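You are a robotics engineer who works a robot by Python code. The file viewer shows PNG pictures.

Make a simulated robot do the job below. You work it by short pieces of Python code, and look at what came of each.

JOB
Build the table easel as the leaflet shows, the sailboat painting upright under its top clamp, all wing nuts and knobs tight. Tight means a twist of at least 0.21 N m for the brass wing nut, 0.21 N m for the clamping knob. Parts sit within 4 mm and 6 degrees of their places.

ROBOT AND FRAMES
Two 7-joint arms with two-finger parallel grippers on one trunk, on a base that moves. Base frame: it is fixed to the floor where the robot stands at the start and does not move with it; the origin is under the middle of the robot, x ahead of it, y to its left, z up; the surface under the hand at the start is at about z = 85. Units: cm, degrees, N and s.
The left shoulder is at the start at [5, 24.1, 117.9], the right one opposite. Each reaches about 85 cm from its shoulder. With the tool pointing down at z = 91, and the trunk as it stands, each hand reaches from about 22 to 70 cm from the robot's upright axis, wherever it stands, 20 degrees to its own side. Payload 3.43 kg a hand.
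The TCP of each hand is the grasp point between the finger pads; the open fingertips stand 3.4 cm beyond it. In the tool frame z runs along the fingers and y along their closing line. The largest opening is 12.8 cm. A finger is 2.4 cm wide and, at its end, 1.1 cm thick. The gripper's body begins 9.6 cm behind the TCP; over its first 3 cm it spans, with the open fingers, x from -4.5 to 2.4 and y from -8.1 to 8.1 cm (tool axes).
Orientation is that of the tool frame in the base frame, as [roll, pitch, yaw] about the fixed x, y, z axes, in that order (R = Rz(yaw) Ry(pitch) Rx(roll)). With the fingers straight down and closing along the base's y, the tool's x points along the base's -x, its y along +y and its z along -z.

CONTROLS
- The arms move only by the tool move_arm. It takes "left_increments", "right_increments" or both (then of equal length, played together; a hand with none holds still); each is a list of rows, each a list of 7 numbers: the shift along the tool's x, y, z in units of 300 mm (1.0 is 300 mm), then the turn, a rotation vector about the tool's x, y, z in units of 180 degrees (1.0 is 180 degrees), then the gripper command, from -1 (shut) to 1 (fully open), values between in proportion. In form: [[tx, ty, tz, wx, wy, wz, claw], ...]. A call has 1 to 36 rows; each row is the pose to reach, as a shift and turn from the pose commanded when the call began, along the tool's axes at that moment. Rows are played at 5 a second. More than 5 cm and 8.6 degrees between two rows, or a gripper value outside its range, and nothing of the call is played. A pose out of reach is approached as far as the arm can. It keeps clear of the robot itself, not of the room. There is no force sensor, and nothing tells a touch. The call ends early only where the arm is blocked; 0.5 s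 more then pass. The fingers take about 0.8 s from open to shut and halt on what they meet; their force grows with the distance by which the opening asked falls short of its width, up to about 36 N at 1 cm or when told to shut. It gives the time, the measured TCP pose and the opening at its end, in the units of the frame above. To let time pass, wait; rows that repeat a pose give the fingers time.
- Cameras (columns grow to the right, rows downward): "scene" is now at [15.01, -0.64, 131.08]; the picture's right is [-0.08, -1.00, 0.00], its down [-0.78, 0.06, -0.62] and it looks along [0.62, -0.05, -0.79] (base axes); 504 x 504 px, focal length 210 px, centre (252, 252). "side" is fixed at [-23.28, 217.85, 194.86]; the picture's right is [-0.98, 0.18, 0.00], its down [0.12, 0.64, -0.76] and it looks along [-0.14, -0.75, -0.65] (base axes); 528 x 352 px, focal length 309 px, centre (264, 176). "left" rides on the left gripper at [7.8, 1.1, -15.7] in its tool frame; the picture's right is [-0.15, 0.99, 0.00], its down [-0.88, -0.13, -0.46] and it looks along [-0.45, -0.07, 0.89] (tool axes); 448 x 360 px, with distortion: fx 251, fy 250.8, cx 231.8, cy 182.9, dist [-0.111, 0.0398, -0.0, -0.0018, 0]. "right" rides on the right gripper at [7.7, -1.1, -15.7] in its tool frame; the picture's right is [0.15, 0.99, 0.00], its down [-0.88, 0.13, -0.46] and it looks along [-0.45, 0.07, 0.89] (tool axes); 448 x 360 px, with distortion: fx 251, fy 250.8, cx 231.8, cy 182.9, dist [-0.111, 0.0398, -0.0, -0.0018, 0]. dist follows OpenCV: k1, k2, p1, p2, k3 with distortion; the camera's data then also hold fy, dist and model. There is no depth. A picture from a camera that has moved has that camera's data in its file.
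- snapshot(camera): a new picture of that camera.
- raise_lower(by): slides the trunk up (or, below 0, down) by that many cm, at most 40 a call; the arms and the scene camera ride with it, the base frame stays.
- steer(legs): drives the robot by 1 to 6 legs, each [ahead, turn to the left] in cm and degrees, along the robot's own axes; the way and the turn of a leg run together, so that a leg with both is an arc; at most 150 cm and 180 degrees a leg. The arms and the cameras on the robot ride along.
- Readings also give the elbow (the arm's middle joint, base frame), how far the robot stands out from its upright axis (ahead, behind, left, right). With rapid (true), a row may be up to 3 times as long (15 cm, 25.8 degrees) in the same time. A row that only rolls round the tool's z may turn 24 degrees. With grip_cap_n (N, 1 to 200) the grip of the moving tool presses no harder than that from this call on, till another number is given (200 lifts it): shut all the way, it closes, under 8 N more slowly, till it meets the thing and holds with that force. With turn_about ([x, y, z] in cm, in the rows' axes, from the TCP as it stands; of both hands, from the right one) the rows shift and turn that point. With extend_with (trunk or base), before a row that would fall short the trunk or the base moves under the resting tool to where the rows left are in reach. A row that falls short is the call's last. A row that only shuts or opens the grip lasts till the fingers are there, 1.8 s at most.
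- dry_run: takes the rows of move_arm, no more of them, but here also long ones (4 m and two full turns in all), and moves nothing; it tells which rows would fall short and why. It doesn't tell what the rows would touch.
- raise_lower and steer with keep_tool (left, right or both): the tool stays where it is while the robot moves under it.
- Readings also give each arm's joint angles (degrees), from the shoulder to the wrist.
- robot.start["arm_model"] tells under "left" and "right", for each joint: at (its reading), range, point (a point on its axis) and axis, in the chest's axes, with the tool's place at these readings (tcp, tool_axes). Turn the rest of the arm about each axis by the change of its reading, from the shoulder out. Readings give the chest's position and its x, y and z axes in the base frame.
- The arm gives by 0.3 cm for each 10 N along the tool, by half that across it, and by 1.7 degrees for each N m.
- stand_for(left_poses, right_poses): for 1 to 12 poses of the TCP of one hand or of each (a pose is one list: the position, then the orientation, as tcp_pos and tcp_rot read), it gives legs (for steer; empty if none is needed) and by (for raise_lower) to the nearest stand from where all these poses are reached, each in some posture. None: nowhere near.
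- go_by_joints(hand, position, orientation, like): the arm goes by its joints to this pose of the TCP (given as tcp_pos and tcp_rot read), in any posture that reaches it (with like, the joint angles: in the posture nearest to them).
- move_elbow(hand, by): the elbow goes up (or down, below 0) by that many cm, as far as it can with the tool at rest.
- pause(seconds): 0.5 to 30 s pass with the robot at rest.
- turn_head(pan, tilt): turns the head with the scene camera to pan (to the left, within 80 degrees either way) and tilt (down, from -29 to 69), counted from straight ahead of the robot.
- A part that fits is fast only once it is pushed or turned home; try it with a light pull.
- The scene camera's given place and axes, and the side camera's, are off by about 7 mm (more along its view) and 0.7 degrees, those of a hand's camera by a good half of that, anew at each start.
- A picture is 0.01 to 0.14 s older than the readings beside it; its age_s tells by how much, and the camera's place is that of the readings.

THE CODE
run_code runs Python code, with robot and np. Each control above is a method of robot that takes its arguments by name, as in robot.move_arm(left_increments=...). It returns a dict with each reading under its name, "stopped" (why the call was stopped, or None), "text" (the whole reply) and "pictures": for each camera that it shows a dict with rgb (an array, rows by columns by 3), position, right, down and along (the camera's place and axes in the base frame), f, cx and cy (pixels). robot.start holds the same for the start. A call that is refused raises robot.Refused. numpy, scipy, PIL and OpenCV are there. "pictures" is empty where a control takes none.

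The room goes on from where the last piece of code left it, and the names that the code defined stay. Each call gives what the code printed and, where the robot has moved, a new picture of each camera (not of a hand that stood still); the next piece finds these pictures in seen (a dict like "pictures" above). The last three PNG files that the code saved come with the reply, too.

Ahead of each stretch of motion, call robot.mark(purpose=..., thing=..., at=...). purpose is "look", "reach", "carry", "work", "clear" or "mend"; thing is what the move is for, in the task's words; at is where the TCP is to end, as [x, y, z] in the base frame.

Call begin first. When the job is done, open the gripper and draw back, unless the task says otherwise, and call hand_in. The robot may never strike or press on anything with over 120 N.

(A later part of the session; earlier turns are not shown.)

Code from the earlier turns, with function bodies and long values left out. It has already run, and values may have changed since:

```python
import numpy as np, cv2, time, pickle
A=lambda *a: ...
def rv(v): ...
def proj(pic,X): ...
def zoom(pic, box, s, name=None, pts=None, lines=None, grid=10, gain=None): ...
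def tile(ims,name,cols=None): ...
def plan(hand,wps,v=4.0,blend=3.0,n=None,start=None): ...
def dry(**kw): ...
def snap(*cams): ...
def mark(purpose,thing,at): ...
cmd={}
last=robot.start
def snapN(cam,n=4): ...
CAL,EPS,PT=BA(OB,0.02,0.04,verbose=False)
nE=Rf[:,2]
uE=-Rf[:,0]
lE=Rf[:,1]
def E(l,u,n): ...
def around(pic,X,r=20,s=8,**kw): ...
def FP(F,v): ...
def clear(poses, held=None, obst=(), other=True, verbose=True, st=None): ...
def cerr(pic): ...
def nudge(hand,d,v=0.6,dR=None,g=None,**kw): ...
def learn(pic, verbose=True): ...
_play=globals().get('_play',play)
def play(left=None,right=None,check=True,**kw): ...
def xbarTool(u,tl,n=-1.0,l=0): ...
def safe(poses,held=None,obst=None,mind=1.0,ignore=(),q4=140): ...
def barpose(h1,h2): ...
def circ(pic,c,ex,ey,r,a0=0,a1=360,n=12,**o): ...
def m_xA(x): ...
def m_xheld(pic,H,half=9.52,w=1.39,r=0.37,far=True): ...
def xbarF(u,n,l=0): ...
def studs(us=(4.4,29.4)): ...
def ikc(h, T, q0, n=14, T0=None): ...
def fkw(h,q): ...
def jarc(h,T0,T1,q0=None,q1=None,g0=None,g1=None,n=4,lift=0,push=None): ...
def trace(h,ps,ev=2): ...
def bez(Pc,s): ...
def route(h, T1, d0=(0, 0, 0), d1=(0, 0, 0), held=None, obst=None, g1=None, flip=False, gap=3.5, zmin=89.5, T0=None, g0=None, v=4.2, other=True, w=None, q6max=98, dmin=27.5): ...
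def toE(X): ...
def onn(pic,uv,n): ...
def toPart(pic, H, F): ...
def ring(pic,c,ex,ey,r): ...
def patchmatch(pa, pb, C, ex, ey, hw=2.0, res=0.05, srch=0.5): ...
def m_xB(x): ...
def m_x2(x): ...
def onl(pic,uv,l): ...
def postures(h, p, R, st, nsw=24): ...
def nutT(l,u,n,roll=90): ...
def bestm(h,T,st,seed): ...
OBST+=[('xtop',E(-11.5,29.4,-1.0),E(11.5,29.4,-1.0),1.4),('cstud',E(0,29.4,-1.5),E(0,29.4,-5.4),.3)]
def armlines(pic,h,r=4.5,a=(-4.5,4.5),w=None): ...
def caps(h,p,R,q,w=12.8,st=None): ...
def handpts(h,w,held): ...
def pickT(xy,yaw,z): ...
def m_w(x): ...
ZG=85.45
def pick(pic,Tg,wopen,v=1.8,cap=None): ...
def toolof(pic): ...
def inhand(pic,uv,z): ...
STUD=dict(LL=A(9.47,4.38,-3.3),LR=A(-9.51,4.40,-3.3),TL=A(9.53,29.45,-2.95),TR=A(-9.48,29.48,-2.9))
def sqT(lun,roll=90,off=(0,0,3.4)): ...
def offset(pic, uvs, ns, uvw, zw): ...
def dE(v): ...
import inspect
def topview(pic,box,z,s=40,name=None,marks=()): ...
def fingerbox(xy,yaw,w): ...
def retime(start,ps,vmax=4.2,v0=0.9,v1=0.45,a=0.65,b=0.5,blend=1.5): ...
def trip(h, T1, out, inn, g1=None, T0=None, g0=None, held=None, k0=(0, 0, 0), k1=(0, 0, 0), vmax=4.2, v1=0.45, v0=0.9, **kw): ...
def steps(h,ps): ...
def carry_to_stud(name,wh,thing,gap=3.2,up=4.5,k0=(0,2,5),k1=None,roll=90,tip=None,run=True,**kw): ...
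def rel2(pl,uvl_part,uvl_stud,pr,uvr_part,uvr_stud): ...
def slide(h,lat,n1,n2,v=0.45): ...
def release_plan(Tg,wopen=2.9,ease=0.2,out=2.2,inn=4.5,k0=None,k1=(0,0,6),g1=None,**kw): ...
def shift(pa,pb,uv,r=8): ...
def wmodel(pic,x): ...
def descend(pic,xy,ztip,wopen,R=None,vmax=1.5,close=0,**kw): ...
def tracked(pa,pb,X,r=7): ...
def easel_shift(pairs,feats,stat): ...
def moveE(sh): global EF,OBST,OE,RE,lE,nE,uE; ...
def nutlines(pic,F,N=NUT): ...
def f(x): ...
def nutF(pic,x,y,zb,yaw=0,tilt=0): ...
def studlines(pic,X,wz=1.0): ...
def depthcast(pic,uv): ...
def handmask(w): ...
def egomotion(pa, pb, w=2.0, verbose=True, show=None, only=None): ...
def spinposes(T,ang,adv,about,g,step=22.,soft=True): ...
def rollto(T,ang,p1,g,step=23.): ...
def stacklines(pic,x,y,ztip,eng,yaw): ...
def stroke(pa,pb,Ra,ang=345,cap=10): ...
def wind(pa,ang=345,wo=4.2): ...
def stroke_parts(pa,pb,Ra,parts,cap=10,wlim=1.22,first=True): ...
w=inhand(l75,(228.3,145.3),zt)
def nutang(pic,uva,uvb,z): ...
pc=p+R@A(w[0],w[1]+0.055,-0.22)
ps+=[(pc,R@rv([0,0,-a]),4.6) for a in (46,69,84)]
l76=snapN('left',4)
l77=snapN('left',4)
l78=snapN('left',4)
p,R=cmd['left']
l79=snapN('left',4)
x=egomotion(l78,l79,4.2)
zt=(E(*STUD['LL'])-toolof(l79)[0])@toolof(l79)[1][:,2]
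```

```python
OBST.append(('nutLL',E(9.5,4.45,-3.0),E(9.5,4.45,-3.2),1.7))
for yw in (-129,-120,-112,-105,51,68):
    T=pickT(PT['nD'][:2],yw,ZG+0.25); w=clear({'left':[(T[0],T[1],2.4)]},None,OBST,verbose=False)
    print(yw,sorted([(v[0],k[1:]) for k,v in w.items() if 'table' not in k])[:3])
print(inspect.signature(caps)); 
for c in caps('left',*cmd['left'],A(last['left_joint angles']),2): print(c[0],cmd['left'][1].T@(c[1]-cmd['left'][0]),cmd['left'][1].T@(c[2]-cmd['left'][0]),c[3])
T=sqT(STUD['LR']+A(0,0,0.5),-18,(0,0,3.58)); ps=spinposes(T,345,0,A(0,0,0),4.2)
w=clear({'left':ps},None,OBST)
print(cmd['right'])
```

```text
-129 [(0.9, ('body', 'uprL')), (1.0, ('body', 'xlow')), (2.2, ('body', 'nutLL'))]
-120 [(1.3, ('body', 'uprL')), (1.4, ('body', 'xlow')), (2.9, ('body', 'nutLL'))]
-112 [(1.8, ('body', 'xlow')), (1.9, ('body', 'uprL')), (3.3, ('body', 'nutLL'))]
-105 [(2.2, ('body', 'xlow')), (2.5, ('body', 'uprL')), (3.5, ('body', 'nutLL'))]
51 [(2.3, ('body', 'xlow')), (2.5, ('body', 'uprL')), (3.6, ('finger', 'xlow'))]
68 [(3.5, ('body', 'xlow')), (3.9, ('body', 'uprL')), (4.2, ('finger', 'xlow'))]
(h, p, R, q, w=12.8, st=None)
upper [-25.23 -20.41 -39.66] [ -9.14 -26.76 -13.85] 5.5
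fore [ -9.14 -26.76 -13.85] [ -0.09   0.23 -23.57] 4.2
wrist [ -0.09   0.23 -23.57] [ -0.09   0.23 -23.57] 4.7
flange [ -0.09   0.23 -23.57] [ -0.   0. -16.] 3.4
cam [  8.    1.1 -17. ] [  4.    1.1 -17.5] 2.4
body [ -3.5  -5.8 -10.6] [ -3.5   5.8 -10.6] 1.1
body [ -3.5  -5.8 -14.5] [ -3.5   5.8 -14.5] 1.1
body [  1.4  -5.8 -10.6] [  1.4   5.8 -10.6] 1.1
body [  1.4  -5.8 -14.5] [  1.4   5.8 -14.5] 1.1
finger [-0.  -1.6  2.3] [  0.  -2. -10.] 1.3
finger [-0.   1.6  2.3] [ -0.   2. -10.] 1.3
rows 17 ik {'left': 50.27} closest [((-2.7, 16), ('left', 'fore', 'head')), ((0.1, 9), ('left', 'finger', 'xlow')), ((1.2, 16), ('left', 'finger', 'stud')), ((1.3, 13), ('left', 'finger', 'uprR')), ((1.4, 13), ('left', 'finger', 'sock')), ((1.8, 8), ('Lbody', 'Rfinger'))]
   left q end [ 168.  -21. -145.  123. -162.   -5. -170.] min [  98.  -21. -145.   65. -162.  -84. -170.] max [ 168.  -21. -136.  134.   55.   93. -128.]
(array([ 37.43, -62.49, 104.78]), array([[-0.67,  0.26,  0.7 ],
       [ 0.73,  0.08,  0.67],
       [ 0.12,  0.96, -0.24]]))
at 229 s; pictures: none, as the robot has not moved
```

```python
Tg=pickT(A(52.6,-24.62),-112,ZG+0.25)
ps=trip('left',Tg,-3.0*nE,(0,0,4.0),g1=2.4,k0=-2*nE+4*lE+3*uE,k1=(-1,3,4),q6max=104,dmin=28)
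pr=plan('right',[(cmd['right'][0]+A(-3,-4,0),cmd['right'][1],None)],v=0.8)
print(len(ps),steps('left',ps),len(pr)); trace('left',ps,2); w=clear({'left':ps,'right':pr},None,OBST); print(dry(left=ps),dry(right=pr))
```

```text
route cost 4.7 [-5. -1. -3. -1.  2. -1. -6. -1. -0. -2.  0. -1.]
27 (np.float64(2.5064234464231125), np.float64(7.620518421415097)) 8
   0 [ 48. -34.  98.] 0.01 [ 103.    8. -133.  116.   38. -113. -105.] [ 42. -17. 123.]
   2 [ 46. -32.  99.] 0.0 [ 108.    3. -135.  120.   48. -113.  -97.] [ 40. -18. 126.]
   4 [ 45. -30. 100.] 0.01 [ 110.    6. -129.  121.   58. -113.  -87.] [ 41. -17. 127.]
   6 [ 45. -29.  99.] 0.0 [ 109.   10. -124.  118.   65. -113.  -80.] [ 42. -15. 127.]
   8 [ 45. -28.  99.] 0.0 [ 107.   15. -119.  116.   70. -113.  -72.] [ 43. -13. 126.]
   10 [ 46. -26.  99.] 0.0 [ 106.   20. -115.  113.   75. -111.  -65.] [ 45. -11. 125.]
   12 [ 46. -26.  98.] 0.0 [ 105.   26. -112.  111.   79. -109.  -58.] [ 46.  -8. 125.]
   14 [ 47. -25.  98.] 0.0 [ 105.   31. -109.  108.   82. -107.  -51.] [ 47.  -5. 124.]
   16 [ 48. -24.  97.] 0.0 [ 104.   37. -106.  106.   85. -103.  -45.] [ 47.  -2. 123.]
   18 [ 49. -23.  97.] 0.0 [ 102.   43. -103.  104.   88.  -99.  -39.] [ 47.   1. 123.]
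   20 [ 51. -23.  96.] 0.0 [ 100.   48. -101.  101.   91.  -94.  -34.] [ 47.   4. 121.]
   22 [ 52. -24.  94.] 0.0 [ 97.  52. -99.  97.  93. -86. -28.] [ 47.   5. 120.]
   24 [ 53. -25.  90.] 0.0 [  93.   51. -101.   95.   91.  -81.  -28.] [ 48.   5. 118.]
   26 [ 53. -25.  89.] 0.0 [  91.   51. -101.   95.   90.  -80.  -28.] [ 48.   5. 118.]
rows 27 ik {'left': 0.01, 'right': 0.02} closest [((0.0, 0), ('left', 'finger', 'nutLL')), ((0.2, 26), ('left', 'finger', 'table')), ((1.3, 0), ('left', 'finger', 'stud')), ((1.4, 0), ('left', 'finger', 'xlow')), ((1.8, 0), ('left', 'finger', 'uprL')), ((1.8, 26), ('left', 'body', 'xlow'))]
   left q end [  91.   51. -101.   95.   90.  -80.  -28.] min [  91.    3. -135.   95.   38. -113. -105.] max [110.  52. -99. 121.  93. -80. -28.]
   right q end [  68.   37.  -57.   52.  -41.   77. -165.] min [  67.   35.  -58.   52.  -42.   70. -165.] max [  68.   37.  -57.   58.  -41.   77. -162.]
every row is in reach every row is in reach
at 229 s; pictures: scene, side
```

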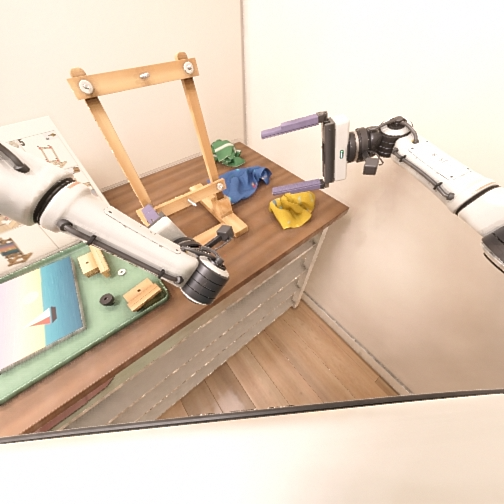

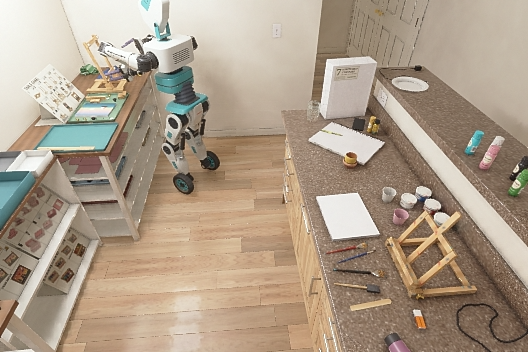

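```python
mark('reach','brass wing nut',Tg[0]); play(left=ps+[(Tg[0],Tg[1],0)],right=pr,grip_cap_n=200)
l80=snapN('left',4); r56=snapN('right',4); print(cerr(l80))
tile([zoom(l80,(212,138,254,192),13,grid=5,lines=nutlines(l80,nutF(l80,0,-0.05,3.6,17))),zoom(l80,(212,138,254,192),13,grid=5),zoom(r56,(60,0,420,300),2,grid=20)],'c.png',3)
```

```text
t 235.5 stopped None base [-2.79, -14.76, -40.1] chest z 118.01
  left [ 52.54 -24.55  88.89] [-179.9, 0.1, 68.0] w 1.07 q [99.8, 49.0, -113.4, 94.8, 95.4, -73.6, -28.4] err(tool) [ 0.04 -0.08  0.21] [ 0.1 -0.1  0. ]
  right [ 34.43 -66.49 104.78] [104.2, -6.6, 132.2] w 12.78 q [68.0, 37.3, -56.6, 52.0, -41.2, 76.6, -165.4] err(tool) [0. 0. 0.] [ 0.05 -0.13 -0.13]
shots [('left', 161)]
shots [('right', 162)]
(array([ 0.  , -0.06,  0.08]), array([ 0.11, -0.05,  0.01]))
at 236 s; pictures: scene, right, left, side
```

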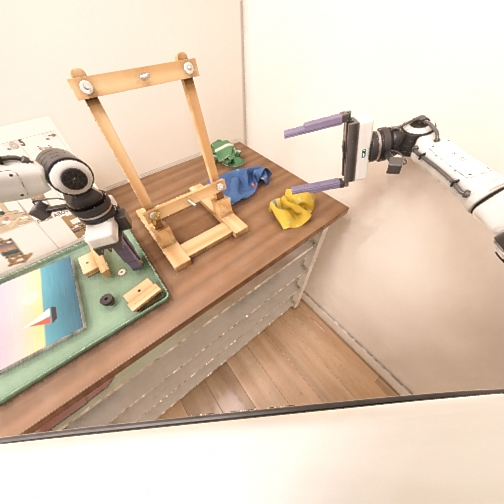

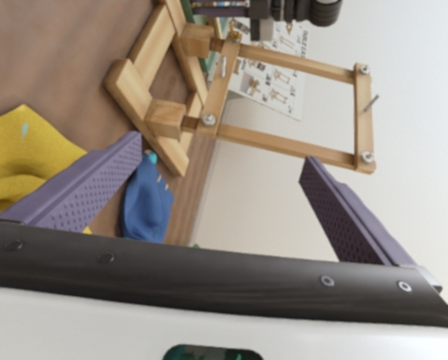

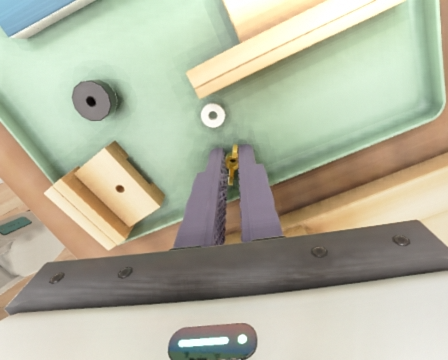

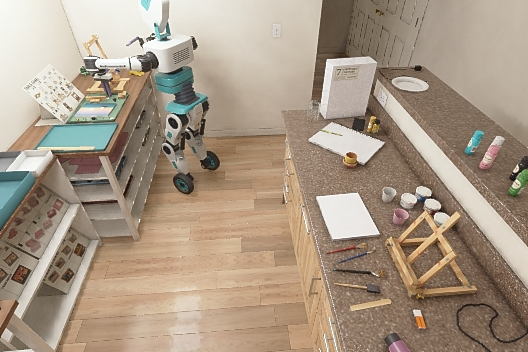

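```python
tile([zoom(l80,(212,138,254,192),13,grid=5,lines=nutlines(l80,nutF(l80,0,-0.05,3.6,15))),zoom(l80,(212,138,254,192),13,grid=5)],'d.png',2); time.sleep(0.2)
```

```text
at 236 s; pictures: d.png
```

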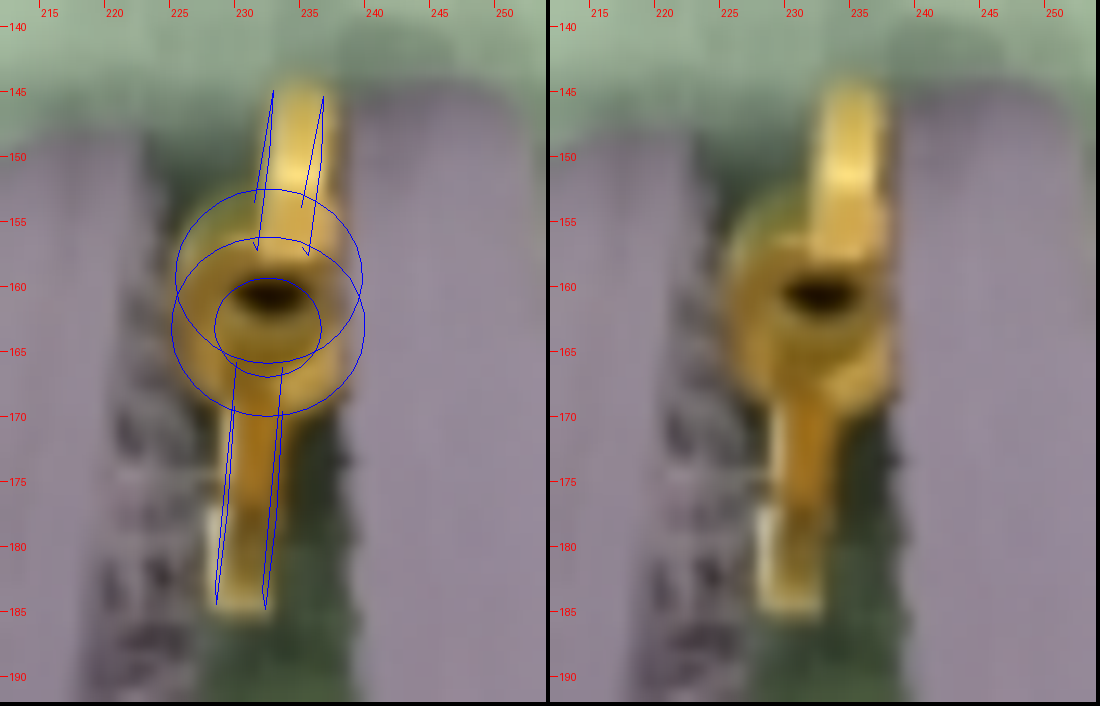

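```python
wn=A(0.0,-0.045,3.55)
ps=carry_to_stud('LR',wn,'brass wing nut',gap=2.4,run=False,roll=90,up=4,k0=(-2,3,4),k1=-4*nE+2*lE+2*uE,q6max=102,dmin=28); print(dry(left=ps))
safe({'left':ps[2:]},None,None,1.5,ignore=('table',))
mark('carry','brass wing nut',ps[-1][0]); play(left=ps)
l81=snapN('left',4); r57=snapN('right',4); learn(l81)
X=E(*STUD['LR'])
tile([zoom(l81,(210,128,256,178),12,grid=5,lines=studlines(l81,X)),zoom(l81,(210,128,256,178),12,grid=5),around(r57,X-nE,25,12,pts=[proj(r57,X)])],'a.png',3); time.sleep(0.2)
```

```text
route cost 2.2 [-6.  2. -0. -5.  2. -0.  1.  0. -0.  0.  0. -0.]
17 (np.float64(3.4036924779150235), np.float64(6.83999325785076))
rows 17 ik {'left': 0.01} closest [((1.1, 0), ('left', 'finger', 'table')), ((1.9, 1), ('left', 'body', 'uprL')), ((2.1, 16), ('left', 'finger', 'stud')), ((2.5, 0), ('left', 'body', 'xlow')), ((3.0, 16), ('left', 'finger', 'xlow')), ((3.4, 6), ('left', 'finger', 'nutLL'))]
   left q end [  98.  -21. -132.   68.   50.  -99.   41.] min [  98.  -21. -132.   68.   50. -102.  -29.] max [ 113.   51. -112.  120.   98.  -75.   44.]
every row is in reach
rows 15 ik {'left': 0.01} closest [((2.1, 14), ('left', 'finger', 'stud')), ((2.2, 0), ('left', 'body', 'uprL')), ((3.0, 14), ('left', 'finger', 'xlow')), ((3.4, 4), ('left', 'finger', 'nutLL')), ((3.5, 9), ('left', 'finger', 'cstud')), ((4.2, 14), ('left', 'finger', 'uprR'))]
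   left q end [  98.  -21. -132.   68.   50.  -99.   41.] min [  98.  -21. -132.   68.   50. -102.  -28.] max [ 113.   51. -112.  120.   98.  -79.   44.]
t 239.7 stopped None base [-2.79, -14.76, -40.1] chest z 118.31
  left [ 43.81 -52.27  98.37] [102.1, 0.2, 83.7] w 1.06 q [92.5, -17.4, -124.8, 68.5, 40.5, -103.0, 37.2] err(tool) [ 0.01 -0.   -0.01] [ 0.1  -0.3  -0.14]
shots [('left', 163)]
shots [('right', 164)]
learn [-0.    0.01  0.01 -0.01  0.01 -0.01] err now [0.02 0.06 0.  ] [ 0.13 -0.3  -0.14]
at 240 s; pictures: scene, left, side, a.png
```

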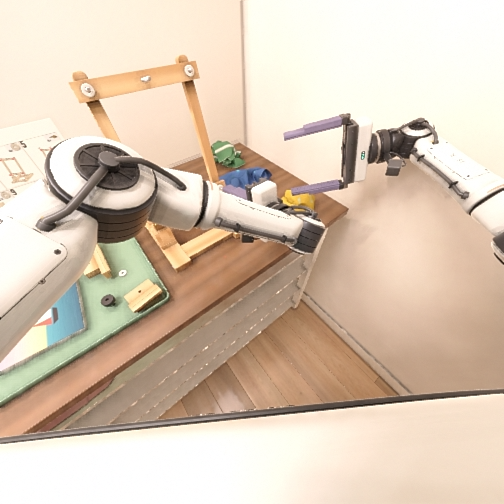

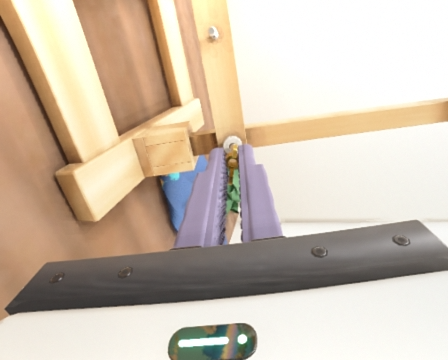

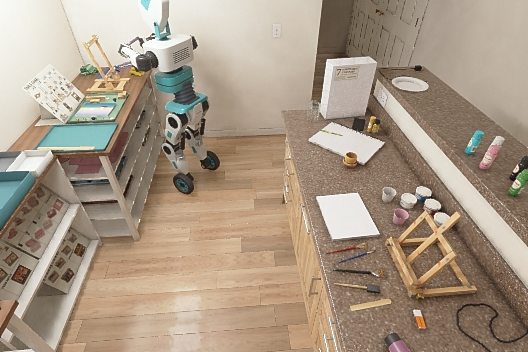

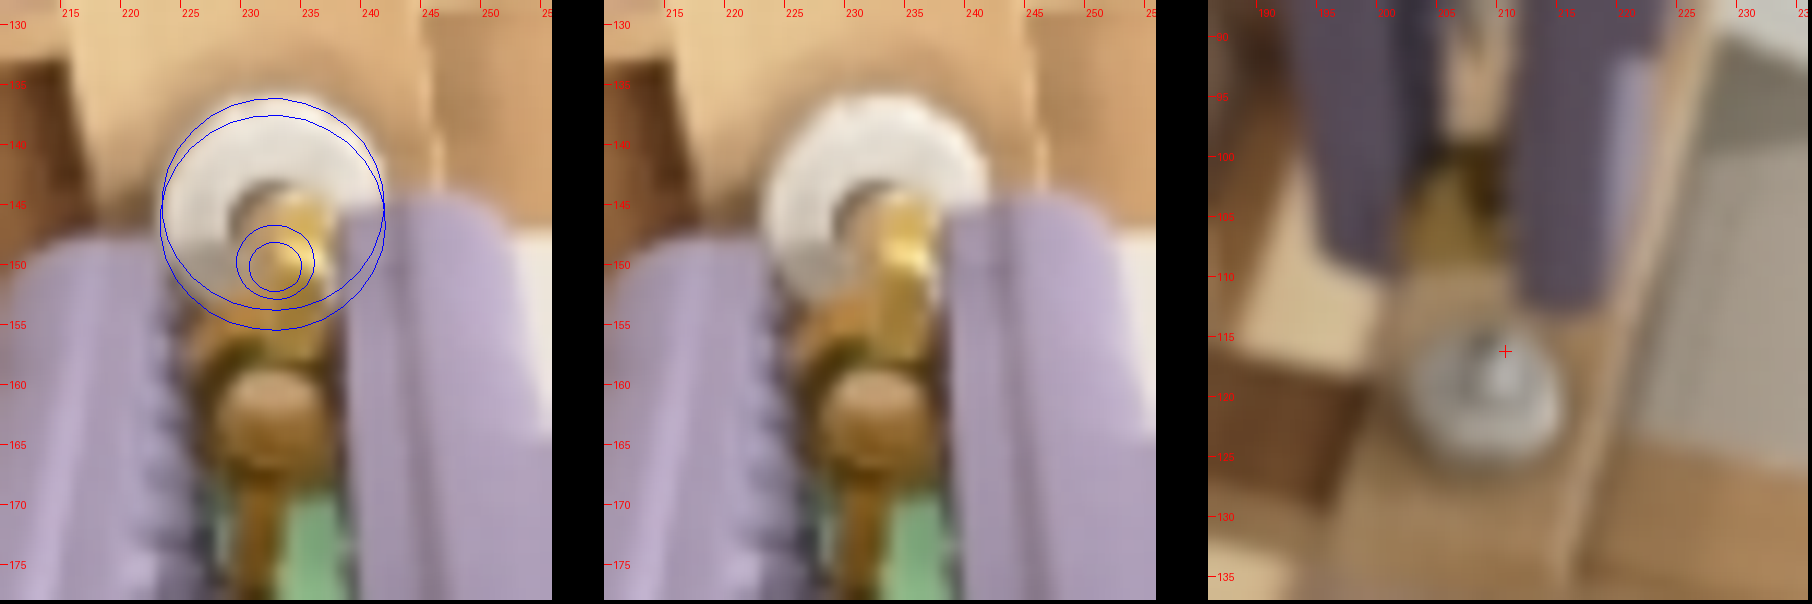

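```python
wt=inhand(l81,(232.5,162.9),2.70); wn=A(wt[0],wt[1],3.55); print(wn)
S_=onn(l81,(232.9,149.8),-3.3); W_=toE(FP(toolof(l81),wn)); dd=S_-W_; print(S_,W_,dd)
mark('carry','brass wing nut',cmd['left'][0]+dE(dd))
nudge('left',dE(dd-A(-0.05,0,0.25)),v=1.0)
l82=snapN('left',4); r58=snapN('right',4); x=egomotion(l81,l82); T=toolof(l81); Tn=(FP(T,x[:3]),T[1]@rv(x[3:])); print('left over',S_-toE(FP(Tn,wn)))
X=FP(toolof(l82),wn+A(0,0,0.25))
tile([zoom(l82,(210,132,256,182),12,grid=5,lines=studlines(l82,X)),zoom(l82,(210,132,256,182),12,grid=5),around(r58,E(*STUD['LR']),20,15,pts=[])],'a.png',3); time.sleep(0.2)
```

```text
[ 0.05 -0.05  3.55]
[-9.47  4.4  -3.3 ] [-9.42  4.4  -5.69] [-0.05  0.    2.39]
t 240.9 stopped None base [-2.8, -14.76, -40.1] chest z 118.58
  left [ 45.87 -52.42  97.73] [102.0, -0.1, 83.8] w 1.06 q [89.5, -15.2, -123.2, 65.7, 35.7, -101.4, 34.3] err(tool) [ 0.08 -0.21  0.01] [-0.01 -0.12  0.14]
shots [('left', 165)]
shots [('right', 166)]
ego [-0.1  -0.18  2.21 -0.33  0.79  0.47] sd [0.01 0.01 0.02 0.06 0.06 0.05] n 30 med 0.40 readings [-0.14 -0.06  2.08 -0.11  0.28  0.22]
left over [0.01 0.17 0.17]
at 241 s; pictures: scene, left, side, a.png
```

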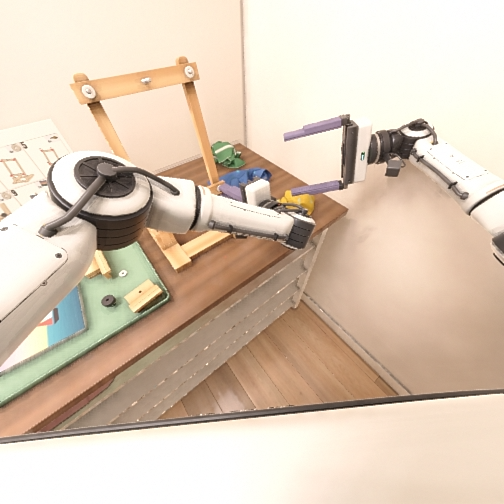

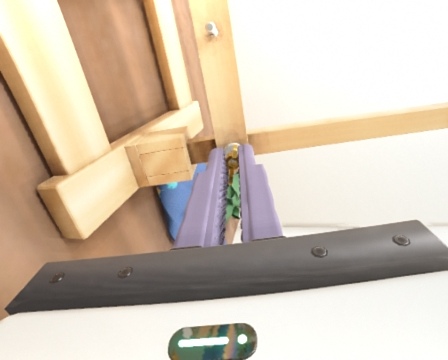

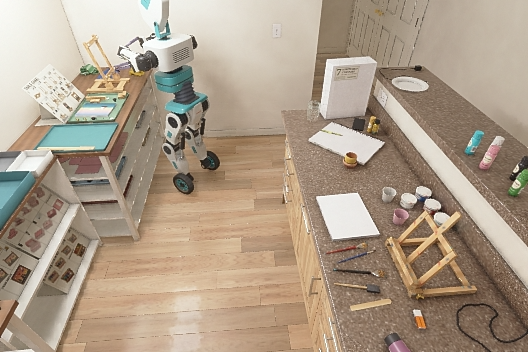

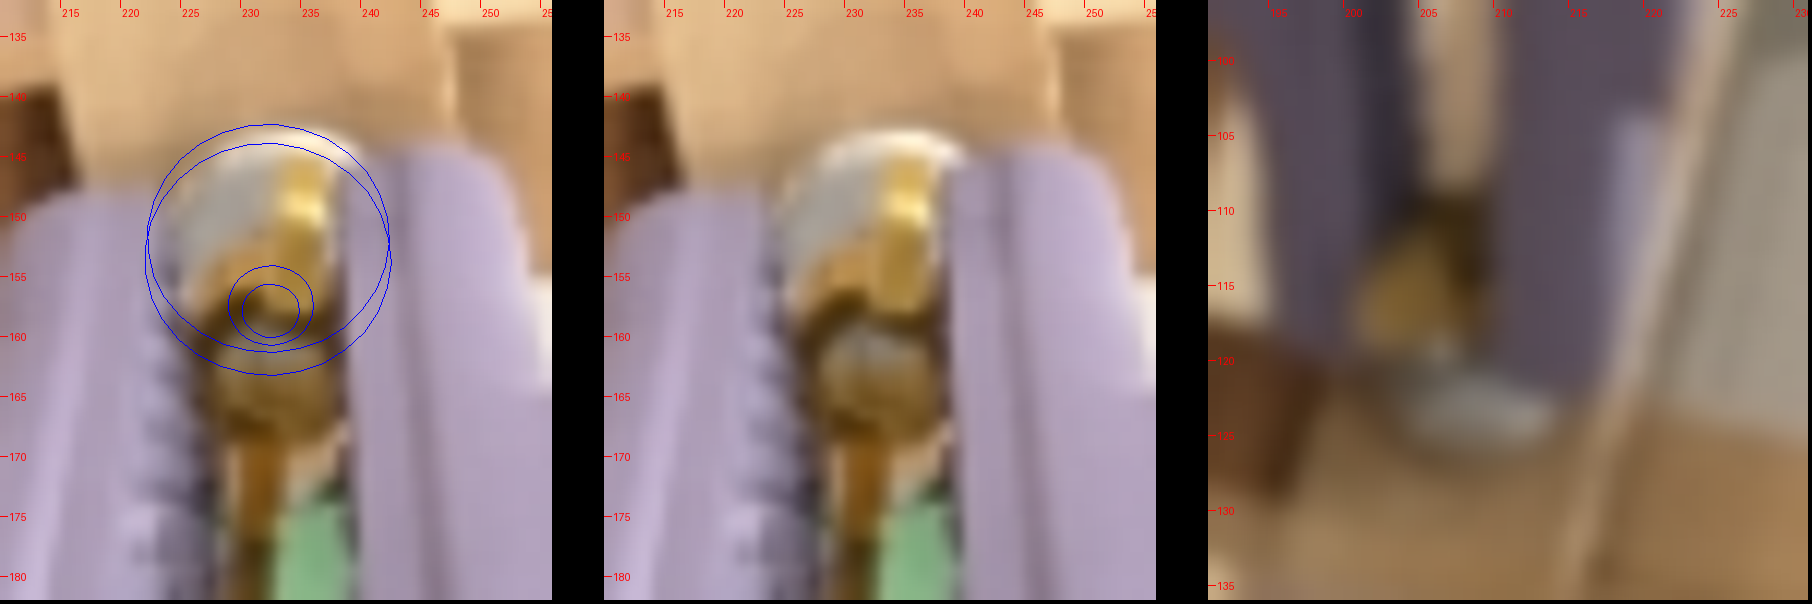

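```python
ps=slide('left',(0.0,0.15),0.05,0.8,v=0.25)
mark('work','brass wing nut',ps[-1][0]); play(left=ps)
l83=snapN('left',4); r59=snapN('right',4); x=egomotion(l82,l83); e=cerr(l83); print(e,RE.T@e[0])
X=FP(toolof(l83),wn+A(0,0,-0.45))
tile([zoom(l83,(210,132,256,182),12,grid=5,lines=studlines(l83,X)),zoom(l83,(210,132,256,182),12,grid=5),around(r59,E(*STUD['LR']),20,15,pts=[])],'a.png',3); time.sleep(0.2)
print(last["left joints allow a turn about the tool's z of"])
```

```text
t 242.2 stopped None base [-2.8, -14.76, -40.1] chest z 118.58
  left [ 46.45 -52.52  97.83] [102.3, -0.1, 83.9] w 1.06 q [89.6, -14.6, -123.0, 65.1, 35.6, -100.3, 33.6] err(tool) [ 0.04 -0.14 -0.24] [ 0.29 -0.02  0.12]
shots [('left', 167)]
shots [('right', 168)]
ego [-0.04  0.26  0.59  0.38  0.03  0.22] sd [0.01 0.01 0.01 0.06 0.05 0.06] n 39 med 0.36 readings [0.12 0.22 0.74 0.32 0.02 0.11]
(array([-0.1 ,  0.04,  0.03]), array([ 0.34, -0.01,  0.2 ])) [-0.11  0.03  0.01]
[50.0, -180.0]
at 242 s; pictures: scene, left, side, a.png
```

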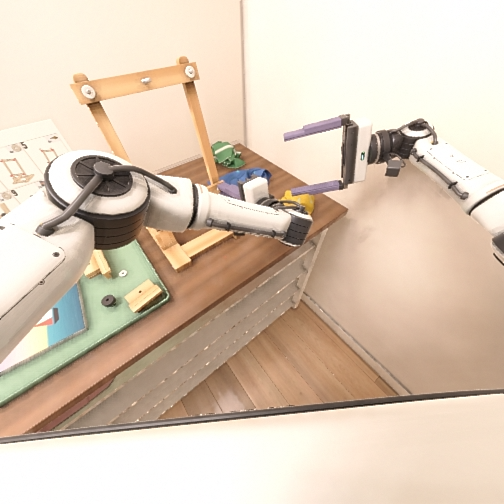

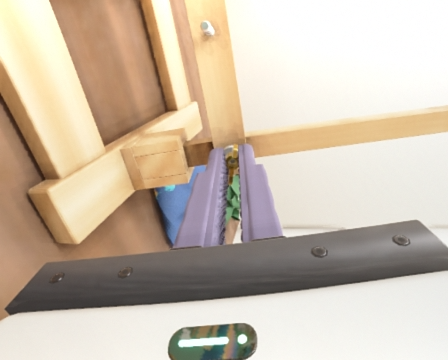

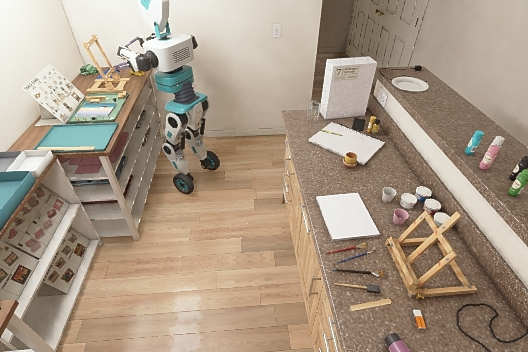

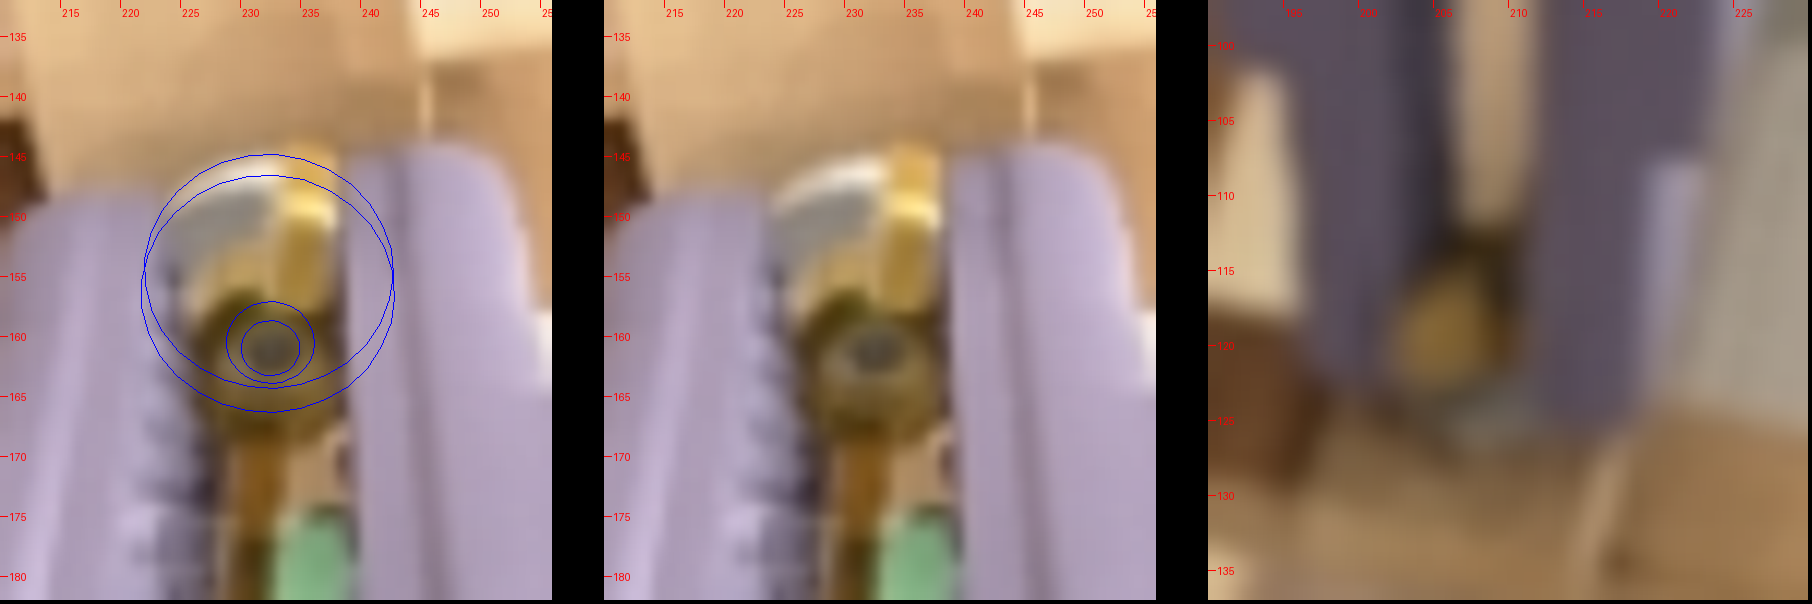

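```python
ab=A(wn[0],wn[1],0)
for a in (60,100,200,-130):
    ps=spinposes(cmd['left'],a,0.05,ab,0); print(a,len(ps),dry(left=ps))
ps=spinposes(cmd['left'],200,0.05,ab,0); w=clear({'left':ps},None,OBST); trace('left',ps,1)
print(last['left_joint angles'],last['left_elbow'])
```

```text
60 4 every row is in reach
100 6 every row is in reach
200 11 every row is in reach
-130 7 every row is in reach
rows 11 ik {'left': 0.01} closest [((-0.5, 0), ('left', 'finger', 'stud')), ((-0.0, 4), ('left', 'finger', 'xlow')), ((1.2, 10), ('left', 'finger', 'uprR')), ((2.6, 8), ('left', 'finger', 'sock')), ((5.2, 3), ('Lbody', 'Rfinger')), ((5.4, 9), ('Lcam', 'Rfinger'))]
   left q end [  98.  -21. -137.   65.   52.  -93. -159.] min [  91.  -21. -137.   64.   37.  -99. -159.] max [  98.  -15. -125.   65.   52.  -93.   25.]
   0 [ 47. -53.  98.] 0.0 [  91.  -15. -125.   65.   37.  -99.   25.] [ 33. -26. 118.]
   1 [ 47. -53.  98.] 0.0 [  92.  -17. -128.   64.   42.  -98.    7.] [ 32. -26. 119.]
   2 [ 47. -53.  98.] 0.0 [  94.  -18. -131.   64.   45.  -96.  -12.] [ 32. -26. 119.]
   3 [ 47. -53.  98.] 0.0 [  96.  -20. -134.   64.   49.  -95.  -30.] [ 31. -27. 120.]
   4 [ 47. -53.  98.] 0.01 [  97.  -21. -137.   65.   52.  -93.  -49.] [ 31. -27. 121.]
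   5 [ 47. -53.  98.] 0.01 [  97.  -21. -137.   65.   52.  -93.  -69.] [ 31. -27. 121.]
   6 [ 47. -53.  98.] 0.01 [  97.  -21. -137.   65.   52.  -93.  -89.] [ 31. -27. 121.]
   7 [ 47. -53.  98.] 0.01 [  97.  -21. -137.   65.   52.  -93. -109.] [ 31. -27. 121.]
   8 [ 47. -52.  98.] 0.01 [  97.  -21. -137.   65.   52.  -93. -129.] [ 31. -27. 121.]
   9 [ 47. -52.  98.] 0.01 [  98.  -21. -137.   65.   52.  -93. -149.] [ 31. -27. 121.]
   10 [ 47. -52.  98.] 0.01 [  98.  -21. -137.   65.   52.  -93. -159.] [ 31. -27. 121.]
[89.6, -14.6, -123.0, 65.1, 35.6, -100.3, 33.6] [33.47, -25.51, 117.17]
at 242 s; pictures: scene, side
```

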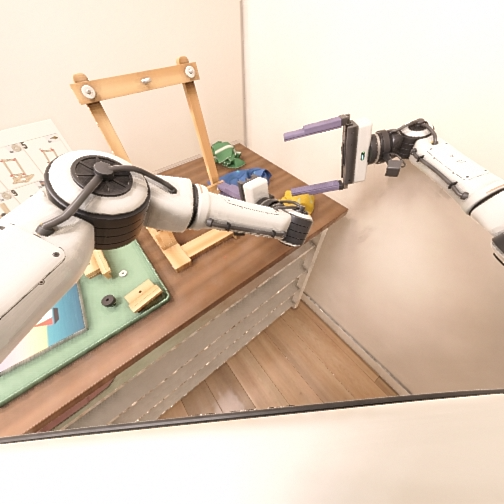

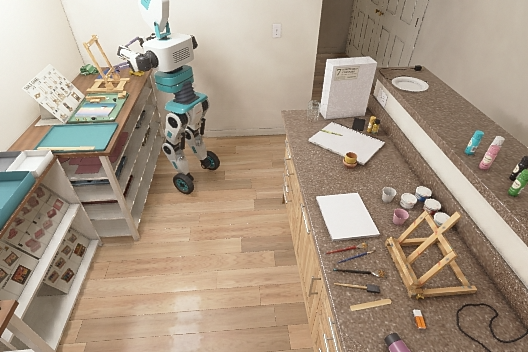

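```python
ps=spinposes(cmd['left'],203,0.04,ab,0); print(dry(left=ps+spinposes(ps[-1][:2],-345,0,A(0,0,0),4.2)))
mark('work','brass wing nut',ps[-1][0]); r=_play(left=ps,grip_cap_n=10)
l84=snapN('left',4); e=cerr(l84); print(e,RE.T@e[0],last["left joints allow a turn about the tool's z of"])
tile([zoom(l84,(210,132,256,190),12,grid=5)],'a.png',3); time.sleep(0.2)
```

```text
every row is in reach
t 244.8 stopped None base [-2.8, -14.76, -40.1] chest z 118.35
  left [ 46.57 -52.52  97.73] [-103.0, 22.4, -101.7] w 1.14 q [92.3, -15.7, -127.0, 66.3, 40.0, -98.5, -166.5] err(tool) [ 0.11  0.09 -0.14] [0.24 0.55 0.07]
shots [('left', 169)]
(array([-0.09,  0.07, -0.03]), array([0.24, 0.56, 0.12])) [-0.09  0.06 -0.05] [0.0, -360.0]
at 245 s; pictures: scene, left, side, a.png
```

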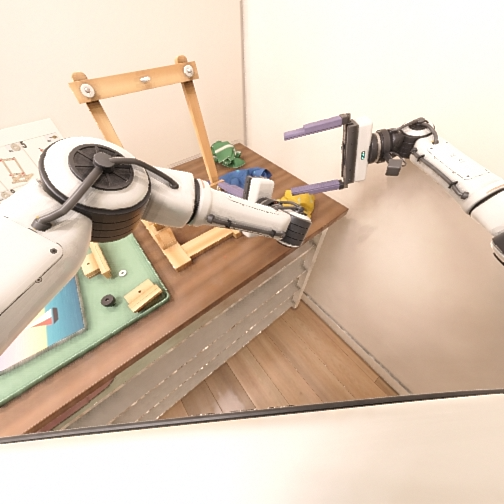

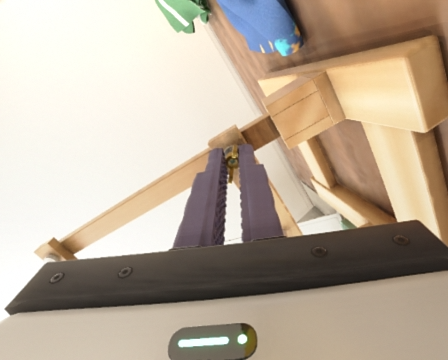

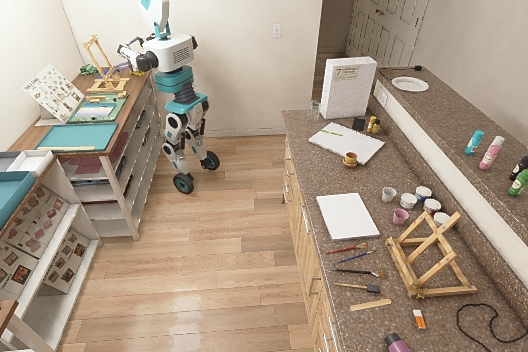

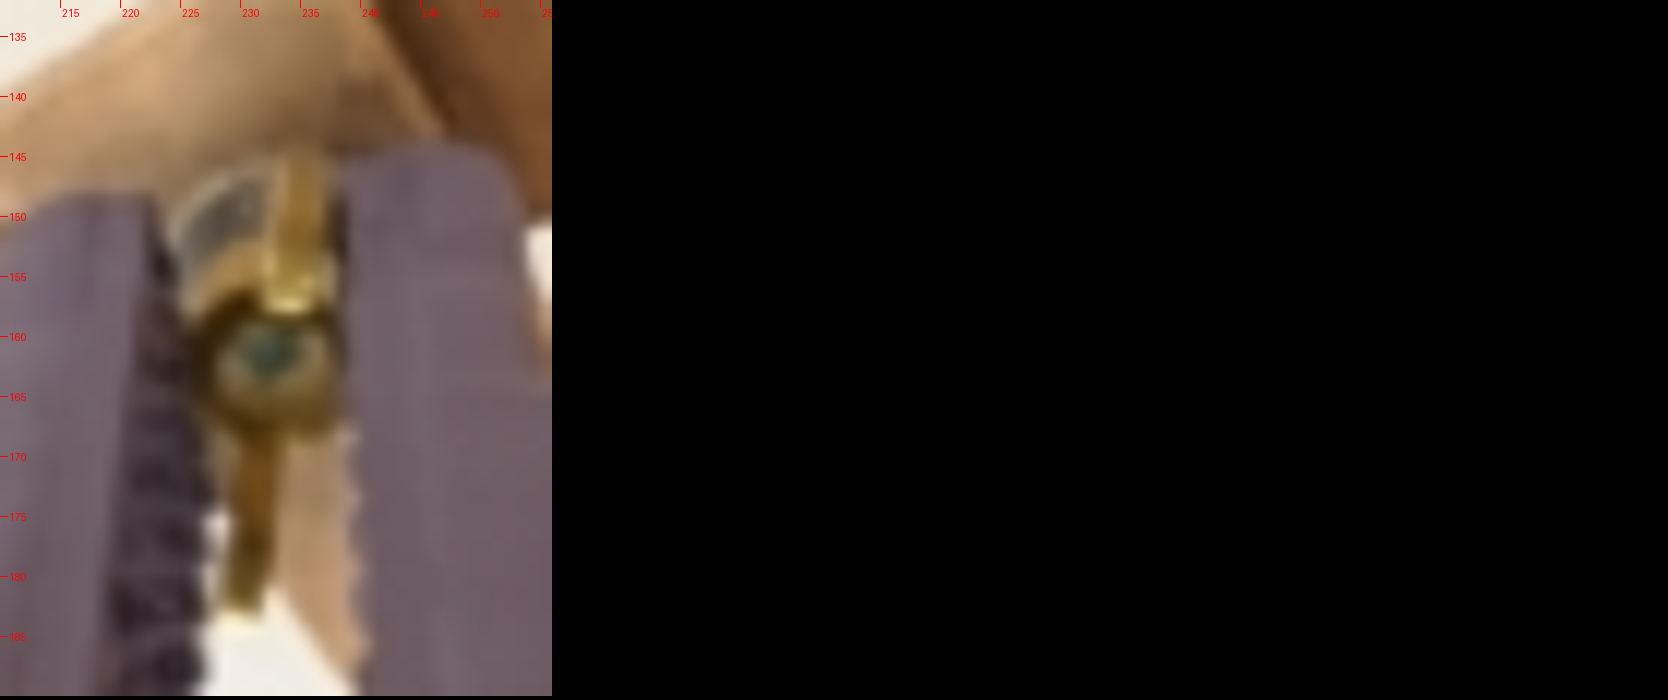

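```python
pa=FP(cmd['left'],ab)-0.1*nE
mark('work','brass wing nut',pa); r=wind(pa); Ra=cmd['left'][1]
l85=snapN('left',4); e=cerr(l85); print(e,RE.T@e[0])
zt=(E(*STUD['LR'])-toolof(l85)[0])@toolof(l85)[1][:,2]; print(zt)
tile([zoom(l85,(212,140,252,188),14,grid=5,lines=stacklines(l85,0,-0.055,zt,0.52,-1)),zoom(l85,(212,140,252,188),14,grid=5)],'a.png',2); time.sleep(0.2)
```

```text
t 249.1 stopped None base [-2.79, -14.76, -40.1] chest z 118.48
  left [ 46.67 -52.38  97.62] [-104.9, 36.6, -105.1] w 4.18 q [49.2, -12.1, -63.6, 65.4, -40.5, -98.8, 135.3] err(tool) [0.03 0.29 0.06] [ 0.1  -0.04 -0.44]
shots [('left', 170)]
(array([ 0.01,  0.25, -0.15]), array([ 0.02, -0.02, -0.33])) [ 0.01  0.25 -0.15]
3.0664428294415305
at 249 s; pictures: scene, left, side, a.png
```

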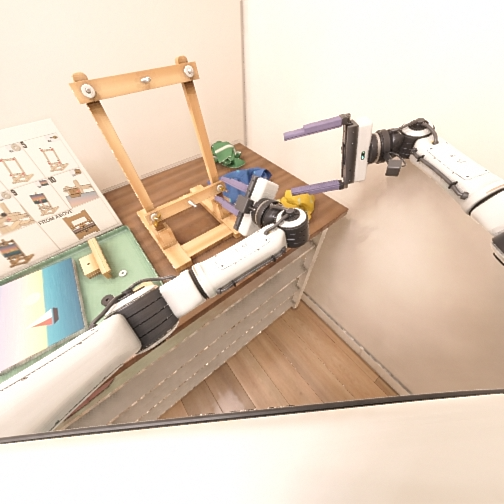

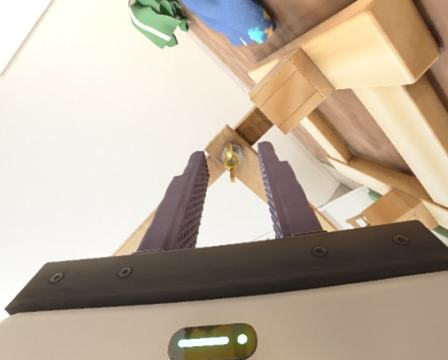

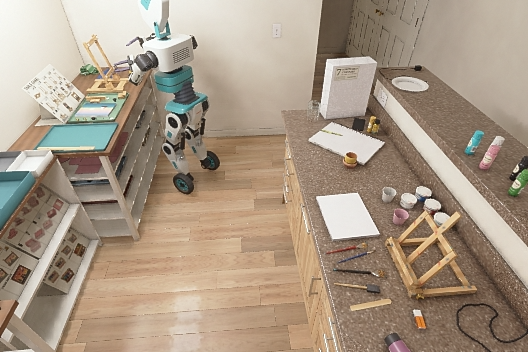

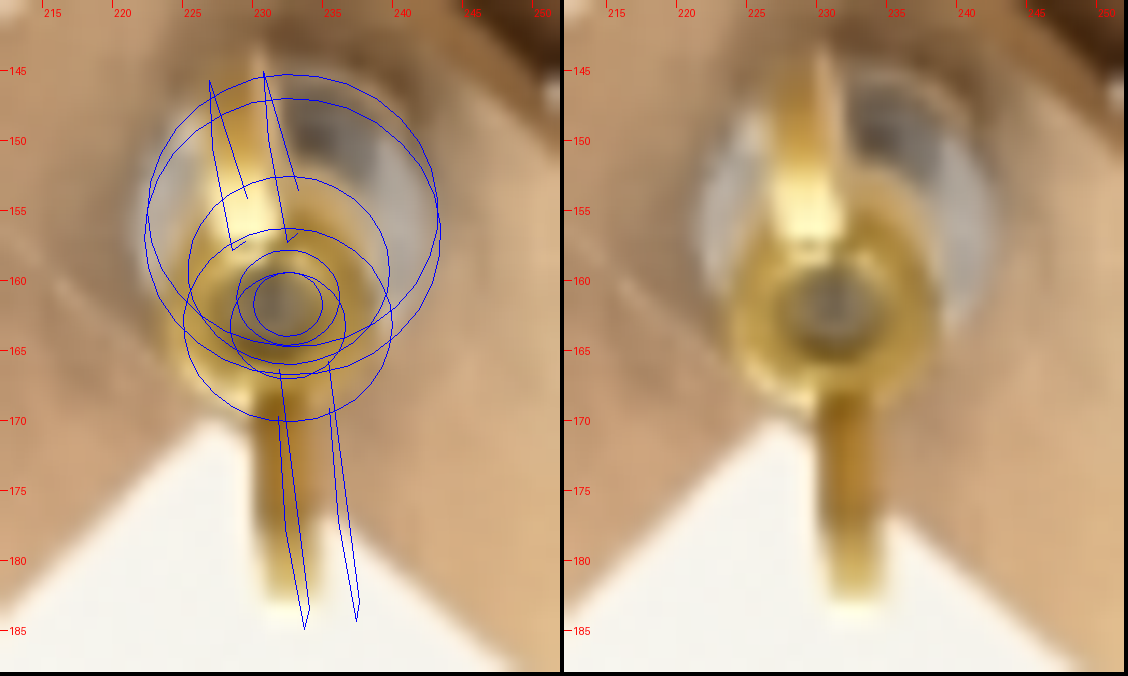

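```python
print(last['left_elbow'],last["left joints allow a turn about the tool's z of"])
w=clear({'left':[(*cmd['left'],4.2)]},None,OBST+[('clamp',A(41,-19,88),A(41,-26,88),2),('edge',A(33.7,0,84),A(33.7-0.093*70,-70,84),1.3)])
print({k:v for k,v in w.items() if k[1] in('upper','fore','wrist') and v[0]<15})
sd1=snap('side'); zoom(sd1,(60,10,200,130),7,'a.png',grid=20); time.sleep(0.2)
```

```text
[29.05, -20.65, 99.48] [350.0, -30.0]
rows 1 ik {'left': 0} closest [((0.7, 0), ('left', 'finger', 'xlow')), ((1.1, 0), ('left', 'finger', 'stud')), ((1.6, 0), ('left', 'finger', 'uprR')), ((2.2, 0), ('left', 'finger', 'sock')), ((6.4, 0), ('left', 'finger', 'cstud')), ((7.4, 0), ('Lcam', 'Rfinger'))]
   left q end [ 50. -12. -63.  65. -40. -99. 135.] min [ 50. -12. -63.  65. -40. -99. 135.] max [ 50. -12. -63.  65. -40. -99. 135.]
{('left', 'upper', 'table'): (9.0, 0), ('left', 'upper', 'clamp'): (9.1, 0), ('left', 'upper', 'edge'): (9.2, 0), ('left', 'fore', 'table'): (10.3, 0), ('left', 'fore', 'clamp'): (10.4, 0), ('left', 'fore', 'edge'): (10.5, 0), ('left', 'fore', 'trunk'): (14.7, 0), ('left', 'wrist', 'edge'): (13.5, 0)}
shots [('side', 171)]
at 249 s; pictures: a.png
```

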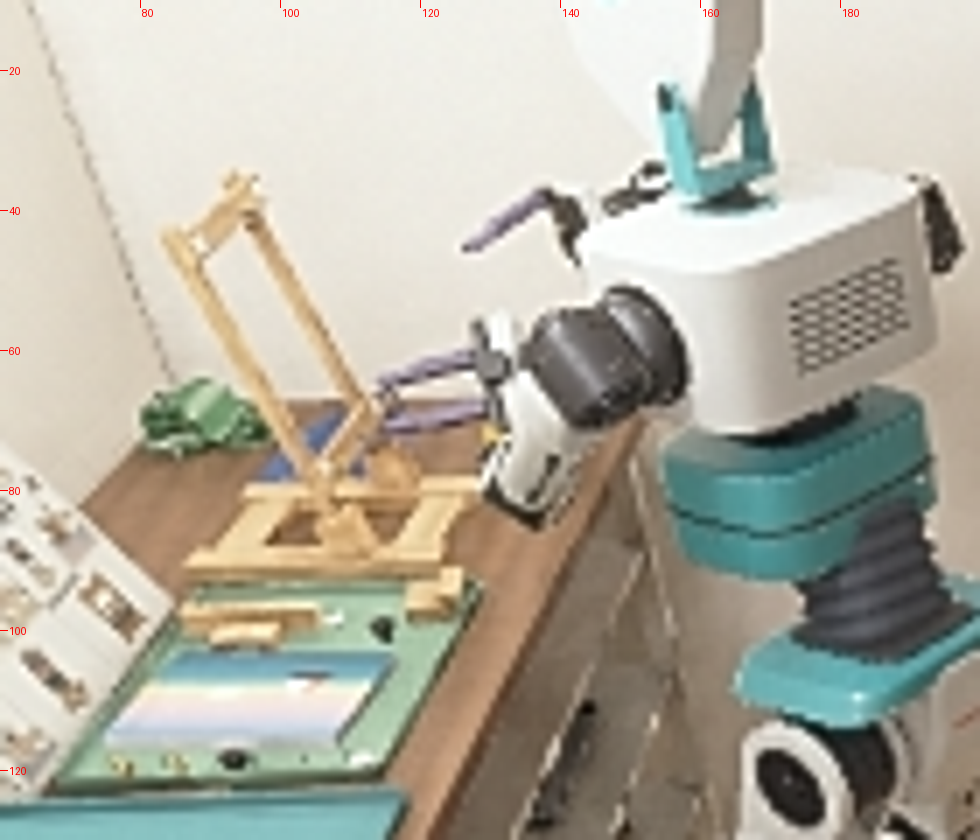

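```python
def wingrel(pic):
    # wings' angle to the pads and the hub's place, from the brass pixels
    im=pic['rgb'].astype(float); R_,G_,B_=im[...,0],im[...,1],im[...,2]
    m=np.clip((np.minimum(R_,G_*1.25)-B_*1.9)/(R_+10),0,0.25)
    return m
def cycle(pa,pb,Ra,A_=345,B_=345,cap=8,nxt=None):
    ps=rollto((pa,Ra),A_,pb,0)
    r=_play(left=[(pa,Ra,0)]+ps,grip_cap_n=cap,show=False); print(' stroke: w',r['left_gripper_width'],'q',r['left_joint angles'],'elbow z',r['left_elbow'][2],'t',r['clock'],r['stopped'])
    if r['stopped'] or r['left_gripper_width']>1.25: return False
    if B_:
        T1=cmd['left']; r=_play(left=[(T1[0],T1[1],4.2)]+rollto(T1,-B_,nxt,4.2),show=False); print(' back: q',r['left_joint angles'],'elbow z',r['left_elbow'][2],'t',r['clock'],r['stopped'])
        if r['stopped'] or r['left_elbow'][2]<95: return False
    return True
p0_=cmd['left'][0].copy(); dA=Ra@A(0.07,-0.11,0)
mark('work','brass wing nut',p0_+0.3*nE)
for k in range(3):
    ok=cycle(p0_+dA+0.096*k*nE,p0_+0.096*(k+1)*nE,Ra,B_=345 if k<2 else 0,nxt=p0_+dA+0.096*(k+1)*nE)
    if not ok: break
l86=snapN('left',4); e=cerr(l86); print(e,RE.T@e[0])
tile([zoom(p_,(212,140,252,188),14,grid=5) for p_ in (l84,l86)],'a.png',2); time.sleep(0.2)
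```

```text
stroke: w 1.13 q [92.2, -15.8, -126.6, 65.7, 40.0, -98.8, -167.4] elbow z 118.26 t 252.9 None
 back: q [49.6, -12.4, -63.3, 64.8, -40.5, -98.5, 134.9] elbow z 99.56 t 257.4 None
 stroke: w 1.12 q [91.9, -15.6, -126.4, 65.7, 39.3, -98.8, -167.0] elbow z 117.86 t 263.4 None
 back: q [49.2, -12.4, -62.7, 64.9, -41.1, -98.0, 134.7] elbow z 99.31 t 268.0 None
 stroke: w 1.12 q [92.5, -15.9, -126.9, 65.2, 40.4, -98.3, -167.4] elbow z 118.21 t 274.0 None
shots [('left', 172)]
(array([-0.02, -0.  , -0.14]), array([-0.17,  0.12,  0.17])) [ 0.01 -0.01 -0.14]
at 274 s; pictures: scene, left, side, a.png
```

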